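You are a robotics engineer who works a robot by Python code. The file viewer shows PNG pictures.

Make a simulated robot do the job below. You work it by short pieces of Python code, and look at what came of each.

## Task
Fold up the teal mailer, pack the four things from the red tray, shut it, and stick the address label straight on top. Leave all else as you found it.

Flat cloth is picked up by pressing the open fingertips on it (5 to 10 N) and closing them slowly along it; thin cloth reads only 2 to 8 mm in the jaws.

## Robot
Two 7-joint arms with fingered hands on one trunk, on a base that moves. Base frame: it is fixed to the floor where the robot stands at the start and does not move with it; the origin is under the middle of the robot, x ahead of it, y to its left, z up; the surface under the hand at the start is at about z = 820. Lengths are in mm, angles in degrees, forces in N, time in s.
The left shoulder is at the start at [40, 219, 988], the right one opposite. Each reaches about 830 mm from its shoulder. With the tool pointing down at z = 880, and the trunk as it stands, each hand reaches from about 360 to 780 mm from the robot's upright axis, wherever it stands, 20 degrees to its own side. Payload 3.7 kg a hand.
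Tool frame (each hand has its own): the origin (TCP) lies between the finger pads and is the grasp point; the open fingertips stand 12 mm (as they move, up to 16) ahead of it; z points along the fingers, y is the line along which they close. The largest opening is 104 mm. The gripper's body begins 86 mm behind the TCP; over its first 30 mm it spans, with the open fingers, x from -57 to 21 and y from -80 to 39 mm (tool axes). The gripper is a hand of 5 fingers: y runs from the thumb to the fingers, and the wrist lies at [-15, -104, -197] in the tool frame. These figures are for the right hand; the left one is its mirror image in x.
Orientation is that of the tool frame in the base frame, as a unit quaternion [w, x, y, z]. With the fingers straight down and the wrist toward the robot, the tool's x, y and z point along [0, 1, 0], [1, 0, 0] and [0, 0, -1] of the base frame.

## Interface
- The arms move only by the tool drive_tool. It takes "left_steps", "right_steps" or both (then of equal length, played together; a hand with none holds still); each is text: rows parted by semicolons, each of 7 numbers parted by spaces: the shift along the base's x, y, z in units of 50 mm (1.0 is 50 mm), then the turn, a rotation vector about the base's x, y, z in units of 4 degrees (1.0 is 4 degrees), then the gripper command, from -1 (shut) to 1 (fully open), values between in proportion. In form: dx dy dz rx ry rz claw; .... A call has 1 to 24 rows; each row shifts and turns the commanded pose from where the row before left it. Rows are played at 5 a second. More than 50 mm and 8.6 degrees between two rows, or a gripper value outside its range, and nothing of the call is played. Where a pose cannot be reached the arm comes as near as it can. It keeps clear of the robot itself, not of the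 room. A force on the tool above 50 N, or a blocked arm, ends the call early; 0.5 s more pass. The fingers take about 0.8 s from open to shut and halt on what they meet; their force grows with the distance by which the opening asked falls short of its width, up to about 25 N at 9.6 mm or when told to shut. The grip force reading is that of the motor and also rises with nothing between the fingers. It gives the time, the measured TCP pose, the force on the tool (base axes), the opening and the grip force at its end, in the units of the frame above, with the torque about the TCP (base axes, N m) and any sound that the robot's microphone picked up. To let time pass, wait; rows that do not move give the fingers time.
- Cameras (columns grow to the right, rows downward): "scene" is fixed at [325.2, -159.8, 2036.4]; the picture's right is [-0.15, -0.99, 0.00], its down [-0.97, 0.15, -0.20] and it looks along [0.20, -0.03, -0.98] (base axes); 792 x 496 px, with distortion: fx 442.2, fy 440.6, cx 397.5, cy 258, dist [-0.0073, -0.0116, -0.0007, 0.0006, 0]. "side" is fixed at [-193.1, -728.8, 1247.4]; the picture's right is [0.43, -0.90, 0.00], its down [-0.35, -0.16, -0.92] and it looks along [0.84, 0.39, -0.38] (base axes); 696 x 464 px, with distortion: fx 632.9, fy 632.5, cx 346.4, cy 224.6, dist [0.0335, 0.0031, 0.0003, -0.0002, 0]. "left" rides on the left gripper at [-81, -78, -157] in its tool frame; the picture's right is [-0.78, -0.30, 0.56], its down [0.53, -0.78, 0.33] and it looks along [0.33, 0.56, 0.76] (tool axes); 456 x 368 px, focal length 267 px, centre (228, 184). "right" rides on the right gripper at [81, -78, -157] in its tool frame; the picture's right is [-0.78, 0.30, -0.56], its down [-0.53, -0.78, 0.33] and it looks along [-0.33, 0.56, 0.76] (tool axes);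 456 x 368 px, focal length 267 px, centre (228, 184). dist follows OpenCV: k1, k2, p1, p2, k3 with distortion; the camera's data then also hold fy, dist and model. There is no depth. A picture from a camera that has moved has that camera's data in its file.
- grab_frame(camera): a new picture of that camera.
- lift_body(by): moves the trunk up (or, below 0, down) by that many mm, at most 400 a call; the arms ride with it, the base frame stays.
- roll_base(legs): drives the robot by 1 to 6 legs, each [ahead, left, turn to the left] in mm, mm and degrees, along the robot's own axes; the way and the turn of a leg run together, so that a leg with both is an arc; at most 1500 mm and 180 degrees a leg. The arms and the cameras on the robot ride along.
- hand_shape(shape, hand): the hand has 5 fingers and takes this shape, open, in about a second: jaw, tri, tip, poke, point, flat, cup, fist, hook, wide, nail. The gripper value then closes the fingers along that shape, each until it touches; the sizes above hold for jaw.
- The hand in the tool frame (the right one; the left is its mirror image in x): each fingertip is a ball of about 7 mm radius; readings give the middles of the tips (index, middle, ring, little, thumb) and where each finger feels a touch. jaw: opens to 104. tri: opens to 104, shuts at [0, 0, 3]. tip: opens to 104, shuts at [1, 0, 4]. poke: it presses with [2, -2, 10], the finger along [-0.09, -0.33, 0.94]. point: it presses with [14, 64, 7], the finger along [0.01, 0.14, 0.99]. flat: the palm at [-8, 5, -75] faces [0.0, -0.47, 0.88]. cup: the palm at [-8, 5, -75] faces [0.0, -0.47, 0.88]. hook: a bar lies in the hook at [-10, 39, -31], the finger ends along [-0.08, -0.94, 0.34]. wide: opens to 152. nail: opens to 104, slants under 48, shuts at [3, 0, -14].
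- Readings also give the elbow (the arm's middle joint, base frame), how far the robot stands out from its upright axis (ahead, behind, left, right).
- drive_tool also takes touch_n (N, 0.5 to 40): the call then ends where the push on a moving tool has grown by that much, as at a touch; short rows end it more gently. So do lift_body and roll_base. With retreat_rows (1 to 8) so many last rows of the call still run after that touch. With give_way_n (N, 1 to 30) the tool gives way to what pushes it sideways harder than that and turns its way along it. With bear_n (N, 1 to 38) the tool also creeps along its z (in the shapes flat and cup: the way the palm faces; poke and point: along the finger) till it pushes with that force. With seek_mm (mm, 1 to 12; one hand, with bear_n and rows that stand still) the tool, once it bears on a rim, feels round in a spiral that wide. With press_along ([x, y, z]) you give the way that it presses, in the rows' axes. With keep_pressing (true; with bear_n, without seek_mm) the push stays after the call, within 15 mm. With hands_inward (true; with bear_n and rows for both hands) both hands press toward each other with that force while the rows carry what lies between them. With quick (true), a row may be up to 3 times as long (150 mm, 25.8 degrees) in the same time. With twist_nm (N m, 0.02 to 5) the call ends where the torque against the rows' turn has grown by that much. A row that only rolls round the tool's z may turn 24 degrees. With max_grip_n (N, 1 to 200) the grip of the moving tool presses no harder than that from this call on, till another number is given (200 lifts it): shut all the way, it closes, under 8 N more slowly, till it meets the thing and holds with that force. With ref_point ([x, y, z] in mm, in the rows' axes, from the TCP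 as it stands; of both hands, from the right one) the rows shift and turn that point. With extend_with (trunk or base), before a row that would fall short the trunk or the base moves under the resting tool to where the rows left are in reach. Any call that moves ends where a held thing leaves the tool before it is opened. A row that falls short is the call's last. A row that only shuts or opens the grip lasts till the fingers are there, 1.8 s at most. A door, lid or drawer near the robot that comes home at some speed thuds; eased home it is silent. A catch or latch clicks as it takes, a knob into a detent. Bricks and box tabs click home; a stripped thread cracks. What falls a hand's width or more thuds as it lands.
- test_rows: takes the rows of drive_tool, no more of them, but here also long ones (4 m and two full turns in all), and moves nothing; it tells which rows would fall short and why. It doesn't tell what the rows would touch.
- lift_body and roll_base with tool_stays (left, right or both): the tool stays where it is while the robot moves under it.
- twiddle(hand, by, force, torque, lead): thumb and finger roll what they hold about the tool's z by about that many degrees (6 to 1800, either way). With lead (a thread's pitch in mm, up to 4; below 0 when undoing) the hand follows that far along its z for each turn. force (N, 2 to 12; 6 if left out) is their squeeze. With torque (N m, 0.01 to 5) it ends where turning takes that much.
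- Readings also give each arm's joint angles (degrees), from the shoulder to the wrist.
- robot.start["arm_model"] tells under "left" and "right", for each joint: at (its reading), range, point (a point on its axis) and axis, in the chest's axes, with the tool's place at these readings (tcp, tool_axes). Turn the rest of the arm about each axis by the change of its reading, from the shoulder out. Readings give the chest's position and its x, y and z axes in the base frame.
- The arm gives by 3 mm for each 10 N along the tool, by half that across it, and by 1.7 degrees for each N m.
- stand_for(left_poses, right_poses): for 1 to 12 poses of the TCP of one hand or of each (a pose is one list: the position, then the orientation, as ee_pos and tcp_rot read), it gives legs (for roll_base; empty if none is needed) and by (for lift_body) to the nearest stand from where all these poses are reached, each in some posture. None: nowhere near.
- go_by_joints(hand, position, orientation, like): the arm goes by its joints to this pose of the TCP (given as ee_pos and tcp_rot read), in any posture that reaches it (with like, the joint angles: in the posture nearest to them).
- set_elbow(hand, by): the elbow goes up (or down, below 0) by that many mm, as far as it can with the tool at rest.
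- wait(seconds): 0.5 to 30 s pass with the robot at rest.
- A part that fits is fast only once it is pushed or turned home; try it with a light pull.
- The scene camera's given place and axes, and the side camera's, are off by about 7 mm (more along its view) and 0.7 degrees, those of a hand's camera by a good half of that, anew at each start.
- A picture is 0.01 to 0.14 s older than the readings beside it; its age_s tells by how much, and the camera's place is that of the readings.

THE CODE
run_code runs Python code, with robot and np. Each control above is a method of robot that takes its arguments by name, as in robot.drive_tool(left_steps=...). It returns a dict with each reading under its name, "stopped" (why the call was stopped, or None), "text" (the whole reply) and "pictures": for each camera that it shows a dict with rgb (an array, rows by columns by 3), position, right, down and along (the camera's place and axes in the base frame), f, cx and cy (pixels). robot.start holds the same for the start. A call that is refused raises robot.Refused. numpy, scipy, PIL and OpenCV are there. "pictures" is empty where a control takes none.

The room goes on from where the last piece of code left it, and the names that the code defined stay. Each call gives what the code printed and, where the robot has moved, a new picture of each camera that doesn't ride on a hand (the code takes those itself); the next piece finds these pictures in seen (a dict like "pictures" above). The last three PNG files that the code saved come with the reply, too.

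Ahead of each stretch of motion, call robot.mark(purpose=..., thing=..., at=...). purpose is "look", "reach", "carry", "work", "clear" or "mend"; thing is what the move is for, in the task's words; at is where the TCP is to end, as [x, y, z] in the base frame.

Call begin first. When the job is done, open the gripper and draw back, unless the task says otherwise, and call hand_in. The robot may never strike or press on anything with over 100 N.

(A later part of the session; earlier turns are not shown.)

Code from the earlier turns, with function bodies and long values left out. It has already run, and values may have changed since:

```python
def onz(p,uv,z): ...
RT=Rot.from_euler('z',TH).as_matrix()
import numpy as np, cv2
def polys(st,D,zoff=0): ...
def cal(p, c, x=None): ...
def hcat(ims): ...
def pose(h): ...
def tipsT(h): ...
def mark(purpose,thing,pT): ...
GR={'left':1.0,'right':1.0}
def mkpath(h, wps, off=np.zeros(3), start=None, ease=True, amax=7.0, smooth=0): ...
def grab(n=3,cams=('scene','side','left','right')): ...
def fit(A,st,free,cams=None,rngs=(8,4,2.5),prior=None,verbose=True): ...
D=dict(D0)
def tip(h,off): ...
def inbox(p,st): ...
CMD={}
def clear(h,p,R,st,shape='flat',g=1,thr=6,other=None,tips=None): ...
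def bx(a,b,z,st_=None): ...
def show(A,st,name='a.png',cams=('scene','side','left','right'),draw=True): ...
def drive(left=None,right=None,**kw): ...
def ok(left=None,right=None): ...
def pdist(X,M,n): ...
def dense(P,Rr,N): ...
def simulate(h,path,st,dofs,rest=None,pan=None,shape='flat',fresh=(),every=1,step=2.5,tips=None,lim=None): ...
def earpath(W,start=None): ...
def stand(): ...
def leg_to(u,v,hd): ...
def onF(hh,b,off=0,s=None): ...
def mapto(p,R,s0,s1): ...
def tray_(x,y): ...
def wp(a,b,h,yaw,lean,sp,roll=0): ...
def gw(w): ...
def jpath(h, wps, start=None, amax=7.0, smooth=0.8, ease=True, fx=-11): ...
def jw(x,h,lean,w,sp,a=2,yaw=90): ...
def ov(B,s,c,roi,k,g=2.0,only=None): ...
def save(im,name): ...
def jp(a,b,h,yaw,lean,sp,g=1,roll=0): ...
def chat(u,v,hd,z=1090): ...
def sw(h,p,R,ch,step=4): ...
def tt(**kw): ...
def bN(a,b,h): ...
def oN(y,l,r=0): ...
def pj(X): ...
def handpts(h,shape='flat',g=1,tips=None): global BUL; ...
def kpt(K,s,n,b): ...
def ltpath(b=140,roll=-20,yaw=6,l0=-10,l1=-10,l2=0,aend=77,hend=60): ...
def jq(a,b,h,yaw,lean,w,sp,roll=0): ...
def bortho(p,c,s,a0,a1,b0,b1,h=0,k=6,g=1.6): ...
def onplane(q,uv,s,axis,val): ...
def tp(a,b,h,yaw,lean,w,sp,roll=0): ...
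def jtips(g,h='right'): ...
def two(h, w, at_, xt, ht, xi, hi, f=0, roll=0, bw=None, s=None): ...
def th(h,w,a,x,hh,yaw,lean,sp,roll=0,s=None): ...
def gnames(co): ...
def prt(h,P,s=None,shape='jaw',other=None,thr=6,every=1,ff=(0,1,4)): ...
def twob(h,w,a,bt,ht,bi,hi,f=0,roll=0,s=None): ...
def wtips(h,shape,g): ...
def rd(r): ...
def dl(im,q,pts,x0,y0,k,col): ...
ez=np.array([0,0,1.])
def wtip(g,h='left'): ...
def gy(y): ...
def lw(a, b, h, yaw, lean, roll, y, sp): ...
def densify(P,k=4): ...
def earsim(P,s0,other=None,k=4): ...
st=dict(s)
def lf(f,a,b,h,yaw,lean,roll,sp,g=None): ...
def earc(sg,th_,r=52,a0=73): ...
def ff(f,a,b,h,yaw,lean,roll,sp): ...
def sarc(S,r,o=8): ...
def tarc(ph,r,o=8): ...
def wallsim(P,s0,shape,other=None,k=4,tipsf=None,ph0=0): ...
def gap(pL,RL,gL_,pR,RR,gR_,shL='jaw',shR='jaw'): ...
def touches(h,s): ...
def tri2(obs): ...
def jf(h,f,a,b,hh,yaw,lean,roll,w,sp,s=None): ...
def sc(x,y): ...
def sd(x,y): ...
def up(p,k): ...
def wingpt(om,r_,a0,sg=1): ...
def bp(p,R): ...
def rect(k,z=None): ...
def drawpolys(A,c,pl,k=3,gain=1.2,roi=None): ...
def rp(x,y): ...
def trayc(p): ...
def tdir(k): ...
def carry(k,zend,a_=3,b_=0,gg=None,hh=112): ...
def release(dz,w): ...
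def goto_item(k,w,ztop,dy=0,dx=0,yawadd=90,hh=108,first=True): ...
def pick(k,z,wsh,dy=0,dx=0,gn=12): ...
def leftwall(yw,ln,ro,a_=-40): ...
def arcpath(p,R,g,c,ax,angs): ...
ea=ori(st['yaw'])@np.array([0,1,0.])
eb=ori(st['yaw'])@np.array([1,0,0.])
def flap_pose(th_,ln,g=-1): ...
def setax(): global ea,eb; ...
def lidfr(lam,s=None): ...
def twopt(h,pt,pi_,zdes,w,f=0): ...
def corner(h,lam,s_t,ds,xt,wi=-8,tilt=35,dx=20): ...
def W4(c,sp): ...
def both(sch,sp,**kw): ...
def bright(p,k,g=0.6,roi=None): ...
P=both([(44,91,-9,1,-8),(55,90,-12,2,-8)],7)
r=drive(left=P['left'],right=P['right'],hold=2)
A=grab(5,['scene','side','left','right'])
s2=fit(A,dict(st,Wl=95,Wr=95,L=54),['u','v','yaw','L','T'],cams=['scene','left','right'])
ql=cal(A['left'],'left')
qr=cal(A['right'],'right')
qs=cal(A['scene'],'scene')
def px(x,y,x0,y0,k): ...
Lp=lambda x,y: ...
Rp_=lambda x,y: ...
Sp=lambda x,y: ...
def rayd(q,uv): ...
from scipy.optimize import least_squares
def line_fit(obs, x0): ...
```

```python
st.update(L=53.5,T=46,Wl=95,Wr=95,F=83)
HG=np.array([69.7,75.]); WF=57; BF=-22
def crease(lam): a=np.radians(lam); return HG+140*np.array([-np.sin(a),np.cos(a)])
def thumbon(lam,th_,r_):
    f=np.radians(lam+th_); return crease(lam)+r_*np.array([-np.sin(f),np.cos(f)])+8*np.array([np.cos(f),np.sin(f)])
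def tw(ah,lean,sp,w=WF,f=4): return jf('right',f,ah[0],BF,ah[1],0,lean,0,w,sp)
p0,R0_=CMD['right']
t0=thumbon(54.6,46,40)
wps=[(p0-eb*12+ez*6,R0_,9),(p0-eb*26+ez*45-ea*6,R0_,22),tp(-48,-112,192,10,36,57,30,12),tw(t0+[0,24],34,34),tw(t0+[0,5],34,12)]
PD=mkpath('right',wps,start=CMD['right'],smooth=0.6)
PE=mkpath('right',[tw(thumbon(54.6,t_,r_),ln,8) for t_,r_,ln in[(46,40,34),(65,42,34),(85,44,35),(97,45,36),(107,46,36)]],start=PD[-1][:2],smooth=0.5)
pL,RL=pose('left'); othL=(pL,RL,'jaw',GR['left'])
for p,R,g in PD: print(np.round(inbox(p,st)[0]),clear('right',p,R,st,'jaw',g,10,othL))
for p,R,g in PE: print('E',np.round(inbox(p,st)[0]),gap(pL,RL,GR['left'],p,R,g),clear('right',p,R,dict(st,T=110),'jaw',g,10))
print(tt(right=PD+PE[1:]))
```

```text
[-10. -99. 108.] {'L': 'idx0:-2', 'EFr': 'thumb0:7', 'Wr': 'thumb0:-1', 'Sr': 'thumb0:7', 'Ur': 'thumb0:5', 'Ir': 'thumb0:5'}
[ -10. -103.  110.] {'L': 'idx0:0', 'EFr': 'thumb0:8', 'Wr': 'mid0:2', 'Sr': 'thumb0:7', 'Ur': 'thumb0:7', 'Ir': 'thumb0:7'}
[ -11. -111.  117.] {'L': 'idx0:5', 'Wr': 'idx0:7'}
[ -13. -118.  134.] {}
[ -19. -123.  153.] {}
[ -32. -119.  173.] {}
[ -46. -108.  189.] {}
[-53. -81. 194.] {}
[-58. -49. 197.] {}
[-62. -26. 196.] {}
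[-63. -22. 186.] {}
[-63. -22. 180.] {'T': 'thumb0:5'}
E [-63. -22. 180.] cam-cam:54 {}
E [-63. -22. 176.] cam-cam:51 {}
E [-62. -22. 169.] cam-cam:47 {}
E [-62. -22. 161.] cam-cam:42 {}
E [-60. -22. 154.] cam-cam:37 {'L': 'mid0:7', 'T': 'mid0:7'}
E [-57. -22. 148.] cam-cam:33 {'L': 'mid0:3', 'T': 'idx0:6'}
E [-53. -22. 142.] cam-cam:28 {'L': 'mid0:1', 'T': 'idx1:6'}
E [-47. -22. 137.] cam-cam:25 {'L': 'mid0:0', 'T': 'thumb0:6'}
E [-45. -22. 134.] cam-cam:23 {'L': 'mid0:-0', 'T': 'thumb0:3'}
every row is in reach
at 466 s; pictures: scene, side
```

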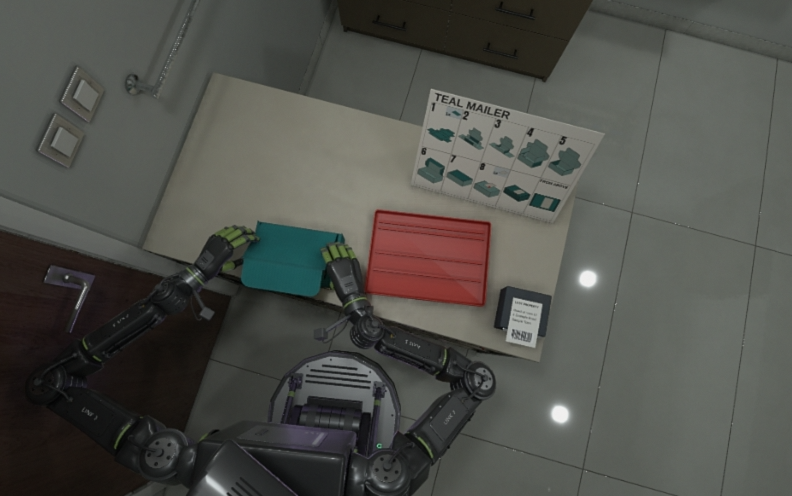

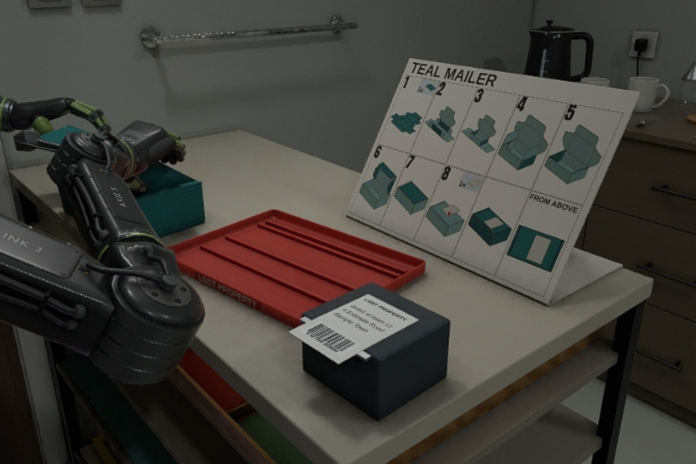

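```python
BF=-33
wps=[(p0-eb*12+ez*7,R0_,9),(p0-eb*26+ez*45-ea*6,R0_,22),tp(-48,-112,195,10,36,57,30,12),tw(t0+[0,28],34,34),tw(t0+[0,10],34,12)]
PD=mkpath('right',wps,start=CMD['right'],smooth=0.6)
mark('reach','tuck flap of the mailer',PD[-1][0])
r=drive(right=PD,hold=2); rd(r)
for h in('left','right'): print(h,RT.T@np.array(r[h+'_mean force']),np.round([inbox(t,st)[0] for t in tipsT(h)[[0,4]]]))
A=grab(5,['scene','side','left','right'])
show(A,st,'w.png',cams=['scene','left','right'])
```

```text
t=469.4  {'left_mean force': [0.9, 0.48, 1.99], 'left_touch': [[-7.4, 23.4, 5.5], None, None, None, [-4.6, -26.7, 6.2]], 'right_mean force': [0.16, -0.01, -0.32], "right joints allow a turn about the tool's z of": [60.0, -270.0]}
  r p [ 455.   272.2 1006.8] ypr [ 6.7 33.7 -0.5] F [ 0.  -0.3  0.6] w 40.4 g 0.0 elb [ 402.  -24. 1135.] q [98, 6, -91, 119, 30, -113, 103]
left F(T) [0.4 1.3 2.4] tq [0.02, 0.0, 0.0] tips [[-5.7, 28.7, 4.3], [10.6, 27.6, 4.1], [27.7, 28.7, 1.1], [43.2, 31.3, -12.2], [-0.6, -30.2, 3.3]] touch [[-7.4, 23.4, 5.5], None, None, None, [-4.6, -26.7, 6.2]]
right F(T) [ 0.  -0.3  0.6] tq [0.02, -0.04, -0.02] tips [[5.7, 28.0, 3.9], [-10.8, 27.6, 4.6], [-27.5, 29.3, 0.1], [-41.8, 30.9, -12.3], [-0.1, -28.7, 3.5]] touch None
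[] None
left [0.6 0.8 2. ] [[ 12.  85. 125.]
 [-29. 104.  88.]]
right [ 0.1  0.1 -0.3] [[-37. -27. 197.]
 [-84. -33. 166.]]
at 469 s; pictures: scene, side, w.png
```

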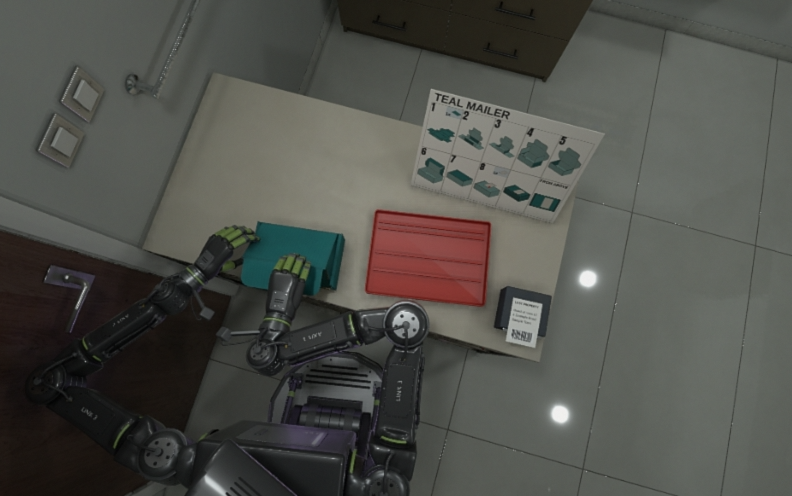

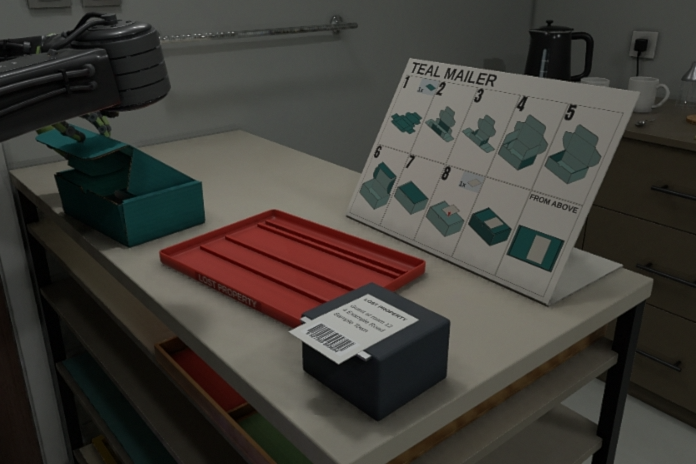

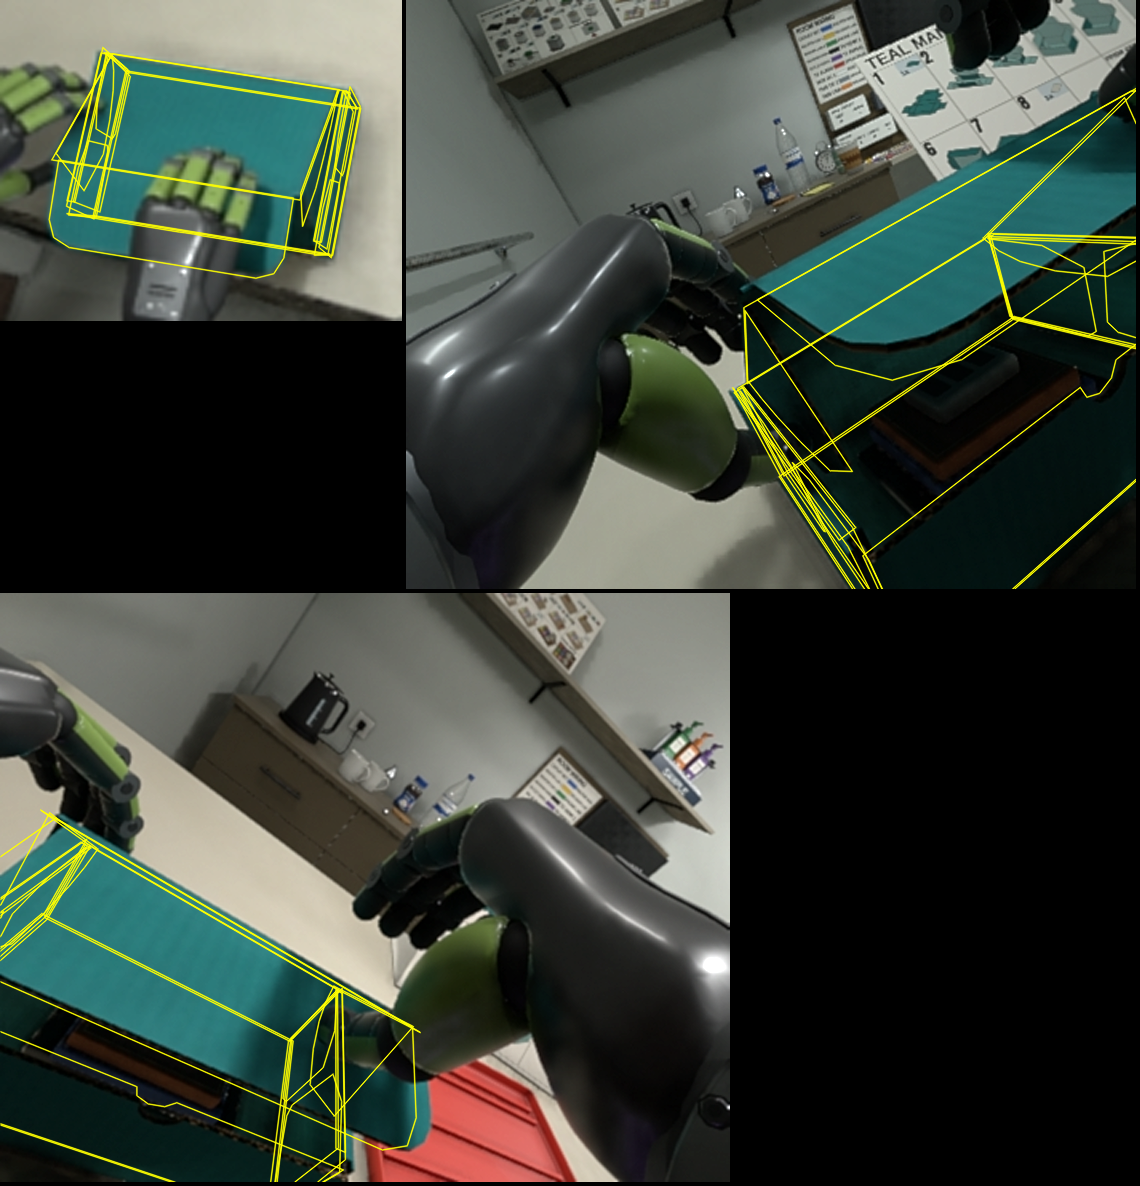

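```python
PE=mkpath('right',[tw(thumbon(54.6,t_,r_),ln,7) for t_,r_,ln in[(46,40,34),(65,42,34),(85,44,35),(97,45,36),(107,46,36)]],start=CMD['right'],smooth=0.5)
mark('work','tuck flap of the mailer',PE[-1][0])
r=drive(right=PE,hold=2); rd(r)
for h in('left','right'): print(h,RT.T@np.array(r[h+'_mean force']),np.round([inbox(t,st)[0] for t in tipsT(h)[[0,4]]]))
A=grab(5,['scene','side','left','right'])
s2=fit(A,dict(st,T=104),['u','v','yaw','L','T'],cams=['scene','side','left']); print(s2)
show(A,s2,'w.png',cams=['scene','side','left','right'])
save(bright(A['left'],3.5,0.5,(180,100,456,368)),'bl.png')
```

```text
t=472.1  {'left_mean force': [0.35, 0.65, -0.17], 'left_touch': [None, None, None, None, [-6.2, -27.5, 5.4]], 'right_mean force': [-2.9, -0.26, 2.06], 'right_touch': [None, None, None, None, [2.5, -31.9, 10.4]], "right joints allow a turn about the tool's z of": [60.0, -90.0]}
  r p [472.9 273.5 957.1] ypr [ 6.6 35.6 -0.4] F [-2.8 -0.3  1.6] w 42.7 g 0.0 elb [ 403.  -21. 1123.] q [97, 5, -102, 117, 25, -108, 111]
left F(T) [ 0.1  0.8 -0.5] tq [0.01, -0.02, -0.02] tips [[-5.5, 27.7, 4.5], [10.6, 27.6, 4.1], [27.7, 28.7, 1.1], [43.2, 31.3, -12.2], [0.8, -29.3, 2.5]] touch [None, None, None, None, [-6.2, -27.5, 5.4]]
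right F(T) [-2.8 -0.3  1.6] tq [-0.01, 0.11, 0.01] tips [[5.7, 28.0, 3.9], [-10.8, 27.6, 4.6], [-27.5, 29.3, 0.1], [-41.8, 30.9, -12.3], [-0.5, -29.8, 3.0]] touch [None, None, None, None, [2.5, -31.9, 10.4]]
[] None
left [ 0.   0.7 -0.2] [[ 12.  85. 124.]
 [-28. 105.  88.]]
right [-2.5 -1.4  2.1] [[-19. -28. 148.]
 [-67. -34. 115.]]
u=524.2(0.3) v=310.6(0.3) yaw=9.6(0.2) L=58.1(0.1) T=87.1(0.9) {'scene': (199, 0.22), 'side': (158, 0.27), 'left': (51, 0.38)}
{'u': 524.2078612209285, 'v': 310.6401887177171, 'z': 822, 'yaw': 9.573183331968485, 'roll': 0, 'pitch': 0, 'F': 83, 'K': 91.1, 'Sl': 90, 'Sr': 90, 'EKr': 90, 'EFr': 90, 'Ur': 90, 'Ir': 90, 'EKl': 90, 'EFl': 90, 'Ul': 90, 'Il': 90, 'L': 58.097933269954495, 'Wl': 95, 'Wr': 95, 'T': 87.05542492643515}
at 472 s; pictures: scene, side, w.png, bl.png
```

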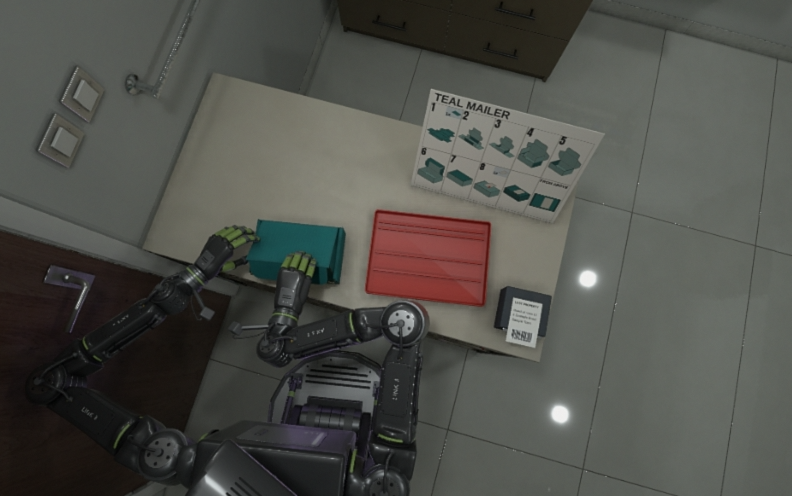

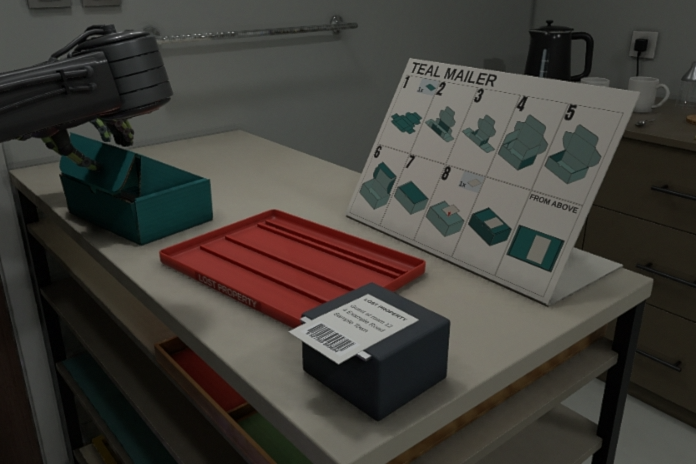

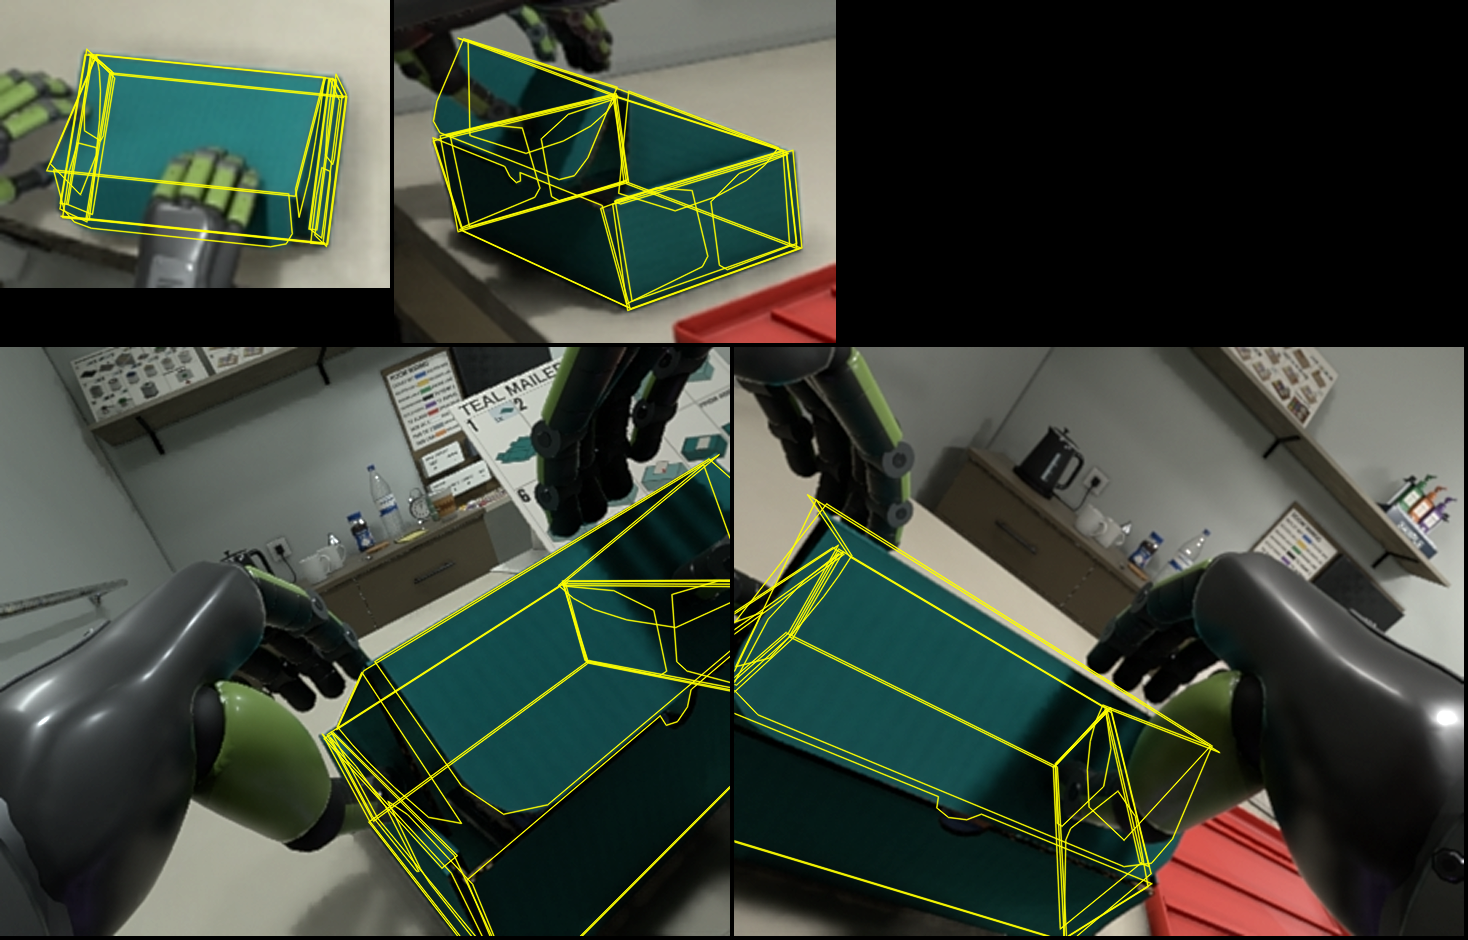

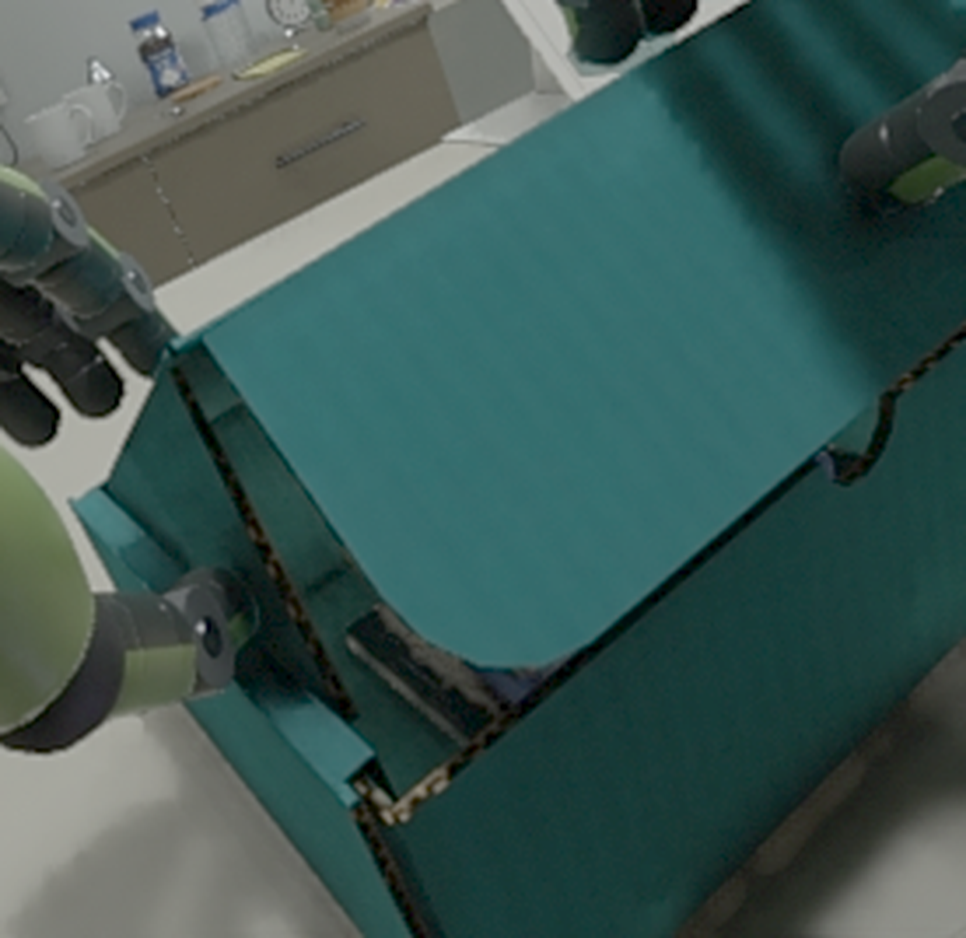

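```python
s3=fit(A,dict(s2),['u','v','yaw','L','T','K','F'],cams=['scene','side','left']); print(s3)
st.update({k:s2[k] for k in('u','v','yaw','L','T')}); setax()
for h in('left','right'): print(h,np.round([inbox(t,st)[0] for t in tipsT(h)],1))
for s_ in(s2,s3):
    pl=polys(s_,D,-1); print('hinge',np.round(inbox(pl['L'][0],st),1),'crease',np.round(inbox(pl['T'][0],st),1),'tip',np.round(inbox(pl['T'][3],st),1),'F',np.round(inbox(pl['F'],st)[:,0].min(),1))
save(bright(A['side'],7,0.6,(45,125,225,255)),'bs.png')
```

```text
u=524.5(0.6) v=310.6(0.3) yaw=9.5(0.2) L=57.8(0.5) T=86.9(0.9) K=91.4(0.5) F=85.1(1.2) {'scene': (206, 0.22), 'side': (161, 0.27), 'left': (48, 0.36)}
{'u': 524.5262207363734, 'v': 310.646301060564, 'z': 822, 'yaw': 9.523454455688784, 'roll': 0, 'pitch': 0, 'F': 85.14346061226162, 'K': 91.42211798229253, 'Sl': 90, 'Sr': 90, 'EKr': 90, 'EFr': 90, 'Ur': 90, 'Ir': 90, 'EKl': 90, 'EFl': 90, 'Ul': 90, 'Il': 90, 'L': 57.75338272398629, 'Wl': 95, 'Wr': 95, 'T': 86.93149549238954}
left [[  6.4  86.9 124.1]
 [ 14.9 100.1 120.5]
 [ 23.6 115.1 119.2]
 [ 28.1 133.6 126.9]
 [-31.9 109.7  88. ]]
right [[-31.5 -23.7 148.2]
 [-32.3 -40.2 147.5]
 [-34.5 -56.8 152.2]
 [-41.2 -70.7 163.3]
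 [-79.3 -27.5 115.3]]
hinge [[  69.5 -103.5   75. ]] crease [[-50.7 -98.  146.7]] tip [[-89.3 -78.   88.9]] F -80.4
hinge [[  69.3 -103.6   75. ]] crease [[-50.9 -98.  146.7]] tip [[-89.6 -78.   89. ]] F -77.3
at 472 s; pictures: bs.png
```

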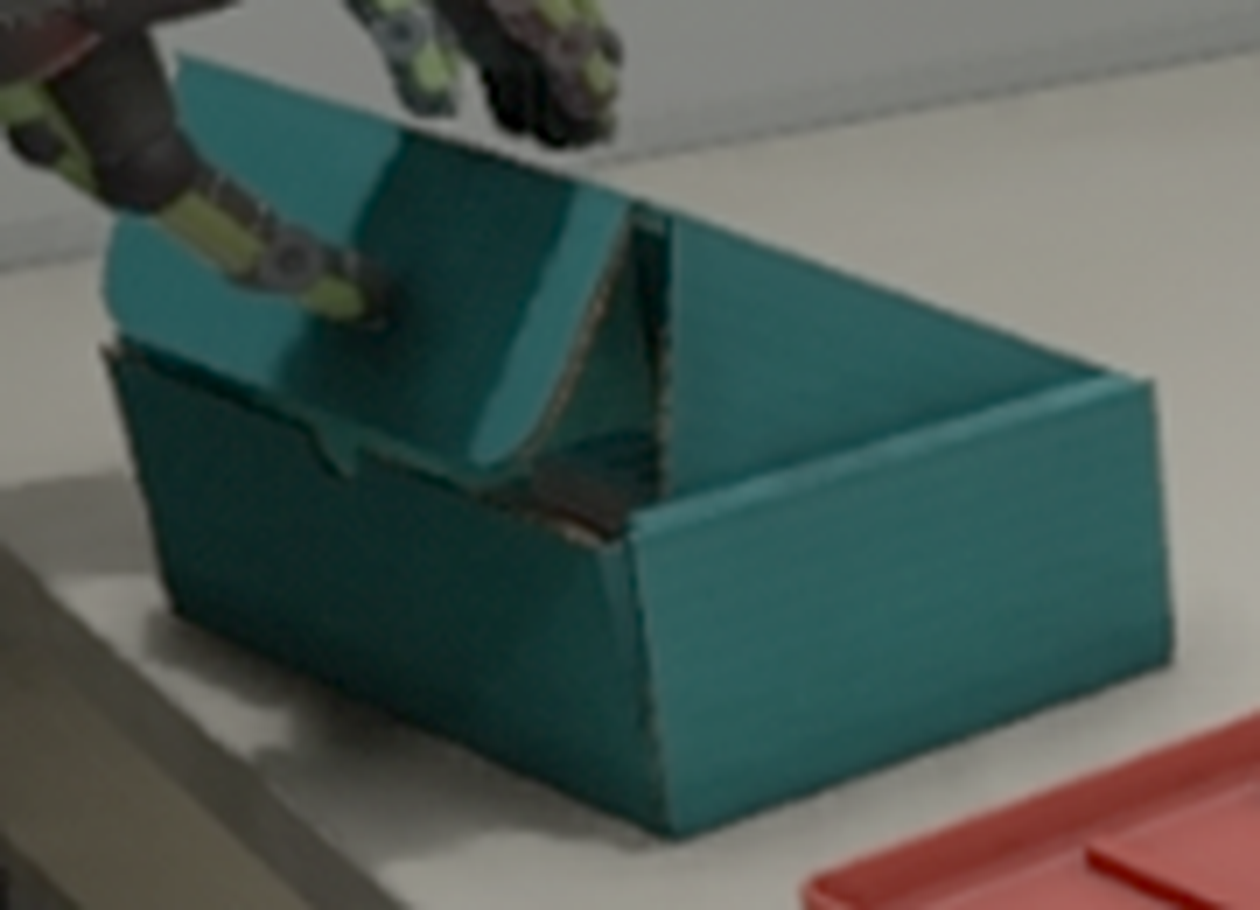

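```python
pL,RL=CMD['left']; g1=gw(80)
tnow=tipsT('left')[4]; tn=pL+RL@jtips(g1,'left')[4]; to=pL+RL@jtips(GR['left'],'left')[4]
print(inbox(tn,st),inbox(to,st))
sh=bx(-38,110.3,83.5)-tn-(tnow-to)*0; print(sh)
PL=[(pL,RL,GR['left']),(pL+sh,RL,g1),(pL+sh-ez*3,RL,g1),(pL+sh-ez*6,RL,g1),(pL+sh-ez*8,RL,g1)]
print(np.round(inbox(PL[-1][0]+RL@jtips(g1,'left')[0],st),1))
mark('work','teal mailer (pin its left wall)',PL[-1][0])
r=drive(left=PL,hold=2); rd(r)
for h in('left','right'): print(h,RT.T@np.array(r[h+'_mean force']),np.round([inbox(t,st)[0] for t in tipsT(h)[[0,4]]],1))
```

```text
[[-42.6 113.3  80.6]] [[-34.6 109.9  87.5]]
[ 5.  -2.2  2.9]
[[ 16.2  81.6 127.2]]
t=473.9  {'left_mean force': [-1.23, 2.92, 12.44], 'left_touch': [None, None, None, None, [3.1, -40.2, 10.4]], 'right_mean force': [-2.31, -0.74, 1.65], 'right_touch': [None, None, None, None, [3.3, -31.5, 11.4]], "left joints allow a turn about the tool's z of": [310.0, -150.0]}
  l p [496.1 406.8 933.6] ypr [-12.9  39.1 -18. ] F [-2.1  1.5 12.3] w 64.1 g 0.1 elb [  73.  679. 1048.] q [69, 72, -81, 117, 22, -10, 73]
left F(T) [-2.1  1.5 12.3] tq [0.24, 0.25, -0.03] tips [[-6.6, 39.6, 4.1], [11.7, 38.9, 3.9], [27.7, 39.1, 0.7], [43.1, 42.0, -13.0], [-0.4, -37.9, 3.0]] touch [None, None, None, None, [3.1, -40.2, 10.4]]
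right F(T) [-1.8 -1.4  0.9] tq [-0.02, 0.07, 0.03] tips [[5.7, 28.0, 3.9], [-10.8, 27.6, 4.6], [-27.5, 29.3, 0.1], [-41.8, 30.9, -12.3], [-0.8, -28.8, 3.3]] touch [None, None, None, None, [3.3, -31.5, 11.4]]
[] None
left [-2.3  2.1 12.4] [[ 14.9  80.4 135.1]
 [-37.8 108.9  85.6]]
right [-1.8 -1.6  1.6] [[-32.4 -23.  148.8]
 [-79.2 -27.4 116.2]]
at 474 s; pictures: scene, side
```

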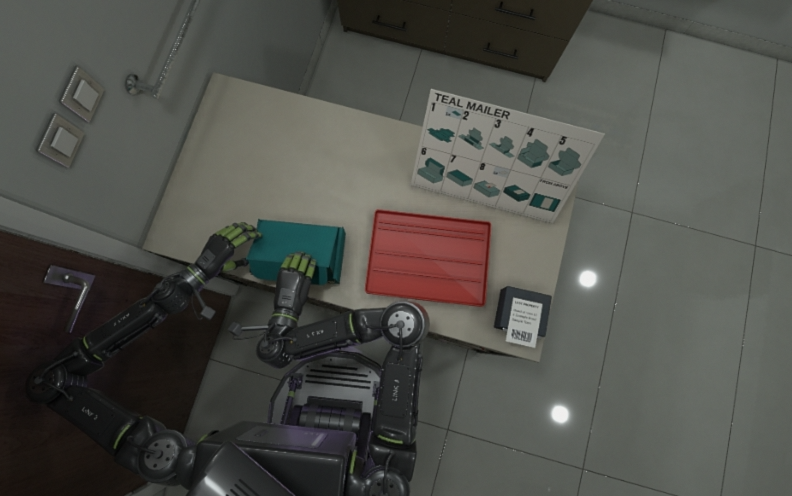

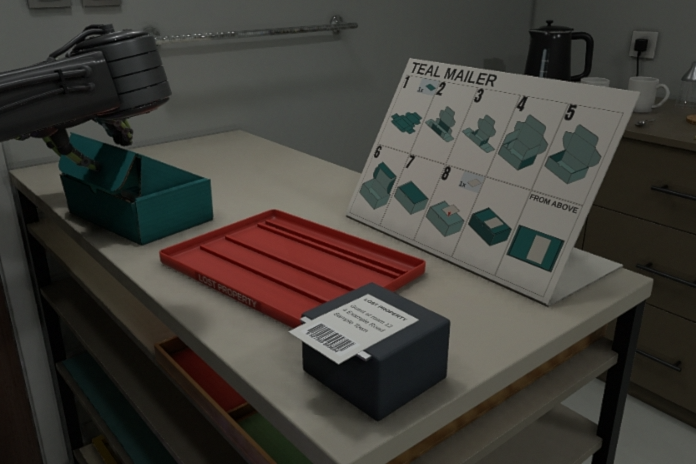

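```python
BF=-27.4
PE=mkpath('right',[tw(thumbon(59,t_,r_)+[0,dh],ln,4) for t_,r_,ln,dh in[(98,42,33,0.6),(109,42,30.5,1.6)]],start=CMD['right'],smooth=0.5)
print([gap(*pose('left'),GR['left'],*p) for p in PE])
mark('work','tuck flap of the mailer',PE[-1][0])
r=drive(right=PE,hold=2); rd(r)
for h in('left','right'): print(h,RT.T@np.array(r[h+'_mean force']),np.round([inbox(t,st)[0] for t in tipsT(h)[[0,4]]],1))
A=grab(5,['scene','side','left','right'])
s2=fit(A,dict(st,T=102),['u','v','yaw','L','T'],cams=['scene','side','left']); print(s2)
pl=polys(s2,D,-1); print('crease',np.round(inbox(pl['T'][0],s2),1),'tip',np.round(inbox(pl['T'][3],s2),1))
save(hcat([bright(A['left'],3.2,0.5,(180,100,456,368)),bright(A['side'],5.5,0.6,(45,125,225,255))]),'bl.png')
```

```text
['cam-cam:31', 'cam-cam:33', 'cam-cam:38', 'cam-cam:39', 'cam-cam:38', 'cam-cam:38']
t=475.8  {'left_mean force': [0.14, 1.01, 13.37], 'left_touch': [None, None, None, None, [3.5, -42.1, 11.8]], 'right_mean force': [-4.16, 0.64, 1.98], 'right_touch': [None, None, None, None, [-0.1, -24.6, 8.2]], "right joints allow a turn about the tool's z of": [70.0, -80.0]}
  r p [482.7 277.2 951.6] ypr [ 9.9 30.1 -0.3] F [-4.  -0.5  2. ] w 40.1 g 0.0 elb [ 406.  -38. 1125.] q [97, 9, -100, 115, 28, -100, 106]
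left F(T) [-0.7  2.  12.5] tq [0.24, 0.27, -0.03] tips [[-6.6, 39.6, 4.1], [11.7, 38.9, 3.9], [27.7, 39.1, 0.7], [43.1, 42.0, -13.0], [-0.1, -39.0, 2.3]] touch [None, None, None, None, [3.5, -42.1, 11.8]]
right F(T) [-4.  -0.5  2. ] tq [0.04, 0.11, 0.01] tips [[5.7, 28.0, 3.9], [-10.8, 27.6, 4.6], [-27.5, 29.3, 0.1], [-41.8, 30.9, -12.3], [0.2, -28.4, 4.4]] touch [None, None, None, None, [-0.1, -24.6, 8.2]]
[] None
left [-0.3  1.  13.4] [[ 15.   78.6 135. ]
 [-38.6 107.9  85.1]]
right [-4.  -1.1  2. ] [[-20.3 -20.3 140.2]
 [-68.9 -26.  111.6]]
u=525.6(0.3) v=310.9(0.3) yaw=9.7(0.2) L=58.6(0.1) T=99.4(1.8) {'scene': (177, 0.23), 'side': (138, 0.2), 'left': (43, 0.35)}
{'u': 525.6145642022427, 'v': 310.8550377027574, 'z': 822, 'yaw': 9.695574868189999, 'roll': 0, 'pitch': 0, 'F': 83, 'K': 91.1, 'Sl': 90, 'Sr': 90, 'EKr': 90, 'EFr': 90, 'Ur': 90, 'Ir': 90, 'EKl': 90, 'EFl': 90, 'Ul': 90, 'Il': 90, 'L': 58.580624017678545, 'Wl': 95, 'Wr': 95, 'T': 99.39205750628882}
crease [[-51.3 -98.  145.7]] tip [[-76.1 -78.   80.7]]
at 476 s; pictures: scene, side, bl.png
```

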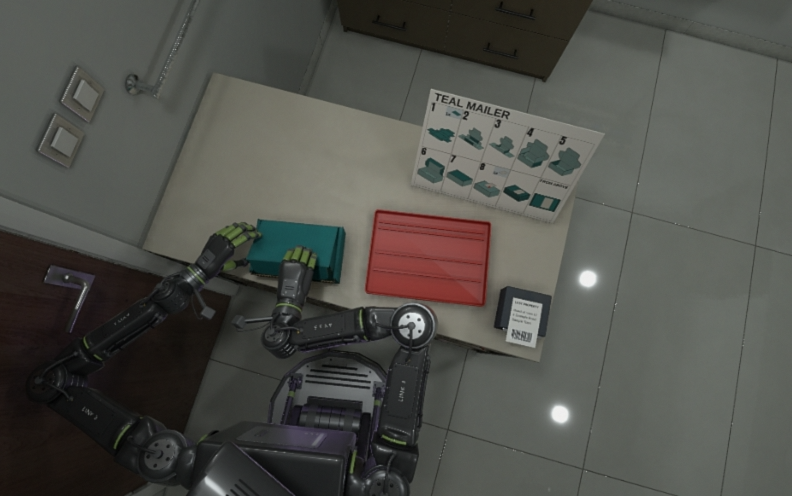

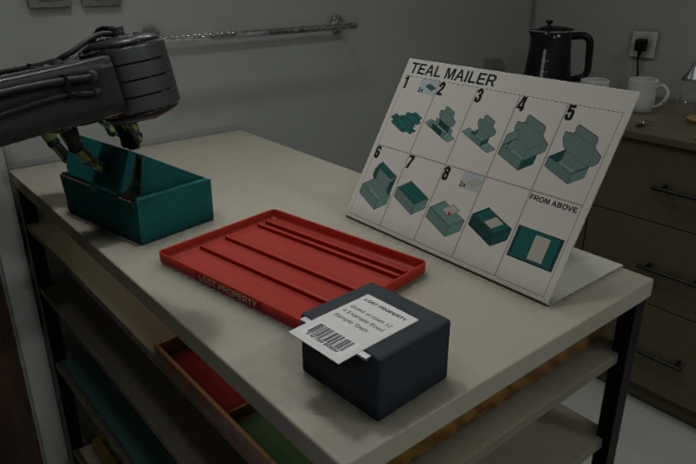

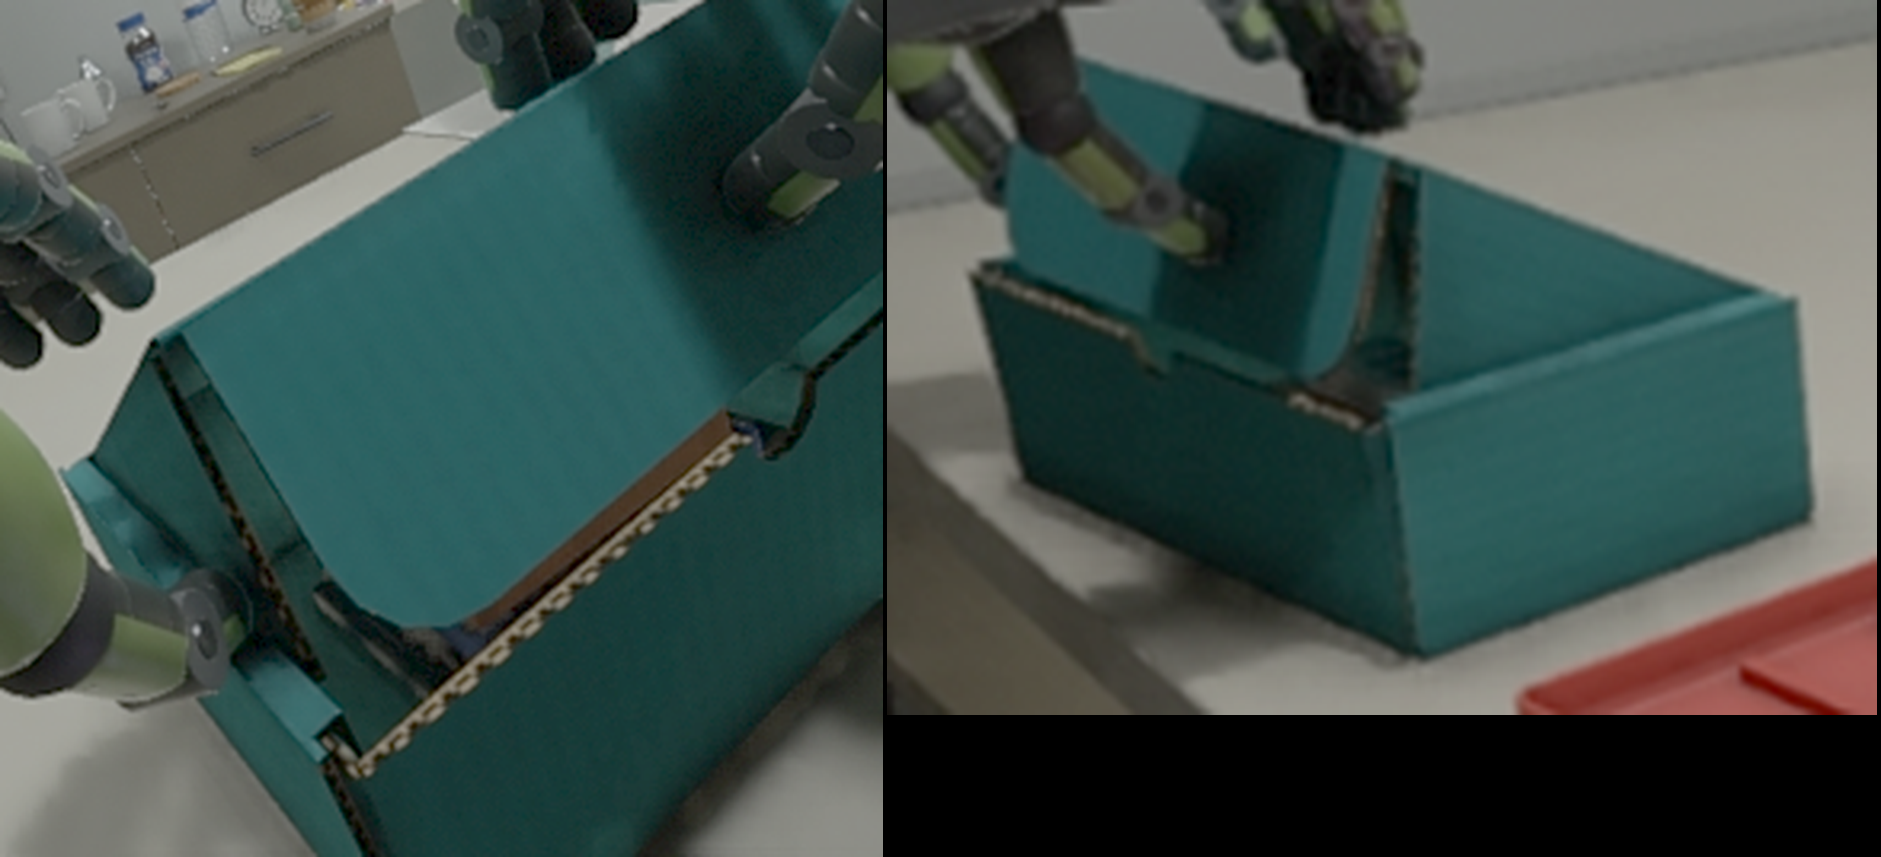

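```python
st.update({k:s2[k] for k in('u','v','yaw','L','T')}); setax()
p0,R0_=CMD['right']; hp=bx(69.6,0,75)
p1=p0+ea*2.3+ez*0.0
PG=[(p0,R0_,GR['right'])]+arcpath(p1,R0_,GR['right'],hp,-eb,[0,1.2,3,5,7,8.8])
print([np.round(inbox(p+R@jtips(g)[4],st)[0]) for p,R,g in PG]); print([gap(*pose('left'),GR['left'],*p) for p in PG])
if ok(right=PG):
    mark('work','lid of the mailer',PG[-1][0])
    r=drive(right=PG,hold=2); rd(r)
for h in('left','right'): print(h,RT.T@np.array(r[h+'_mean force']),np.round([inbox(t,st)[0] for t in tipsT(h)[[0,1,4]]],1))
A=grab(5,['scene','side','left','right'])
s2=fit(A,dict(st,T=101,L=67),['u','v','yaw','L','T'],cams=['scene','side','left']); print(s2)
save(hcat([bright(A['left'],3.2,0.5,(180,100,456,368)),bright(A['side'],5.5,0.6,(45,125,225,255))]),'bl.png')
```

```text
[array([-68., -27., 109.]), array([-66., -27., 109.]), array([-67., -27., 106.]), array([-68., -27., 102.]), array([-69., -27.,  97.]), array([-69., -27.,  93.]), array([-70., -27.,  88.])]
['cam-cam:36', 'cam-cam:36', 'cam-cam:35', 'cam-cam:34', 'cam-cam:34', 'cam-cam:36', 'cam-cam:38']
t=477.9  {'left_mean force': [1.54, -0.28, 7.96], 'left_touch': [None, None, None, None, [4.4, -41.1, 9.3]], 'right_mean force': [-4.19, -0.64, 13.23], 'right_touch': [[6.2, 27.5, 5.8], [-11.1, 27.7, 6.4], [-28.4, 26.8, 2.0], None, [2.2, -28.0, 9.7]], "right joints allow a turn about the tool's z of": [60.0, -110.0]}
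  r p [479.5 274.9 938. ] ypr [10.  39.3 -0.1] F [-3.3 -2.9 13.2] w 46.1 g 5.1 elb [ 404.  -29. 1106.] q [94, 6, -106, 117, 16, -105, 111]
left F(T) [ 1.6 -0.1  8.3] tq [0.11, 0.07, 0.0] tips [[-6.6, 39.6, 4.1], [11.7, 38.9, 3.9], [27.7, 39.1, 0.7], [43.1, 42.0, -13.0], [0.0, -40.5, -0.2]] touch [None, None, None, None, [4.4, -41.1, 9.3]]
right F(T) [-3.3 -2.9 13.2] tq [0.02, 0.2, -0.01] tips [[6.0, 31.3, 4.5], [-10.8, 33.1, 3.9], [-28.1, 31.3, 0.2], [-41.7, 27.4, -11.8], [0.1, -27.0, 2.2]] touch [[6.2, 27.5, 5.8], [-11.1, 27.7, 6.4], [-28.4, 26.8, 2.0], None, [2.2, -28.0, 9.7]]
[] None
left [1.5 0.4 8. ] [[ 13.9  78.6 132.4]
 [ 23.4  93.6 127.7]
 [-41.4 109.8  83. ]]
right [-3.5 -2.3 13.2] [[-24.5 -21.6 132.3]
 [-23.4 -38.4 133.9]
 [-71.  -27.7  97.2]]
u=531.7(0.3) v=312.5(0.3) yaw=12.1(0.2) L=60.8(0.1) T=94.4(1.7) {'scene': (192, 0.34), 'side': (143, 0.28), 'left': (41, 0.31)}
{'u': 531.6576804915593, 'v': 312.54791072061755, 'z': 822, 'yaw': 12.091597891877225, 'roll': 0, 'pitch': 0, 'F': 83, 'K': 91.1, 'Sl': 90, 'Sr': 90, 'EKr': 90, 'EFr': 90, 'Ur': 90, 'Ir': 90, 'EKl': 90, 'EFl': 90, 'Ul': 90, 'Il': 90, 'L': 60.80245337218368, 'Wl': 95, 'Wr': 95, 'T': 94.3938443547205}
at 478 s; pictures: scene, side, bl.png
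```

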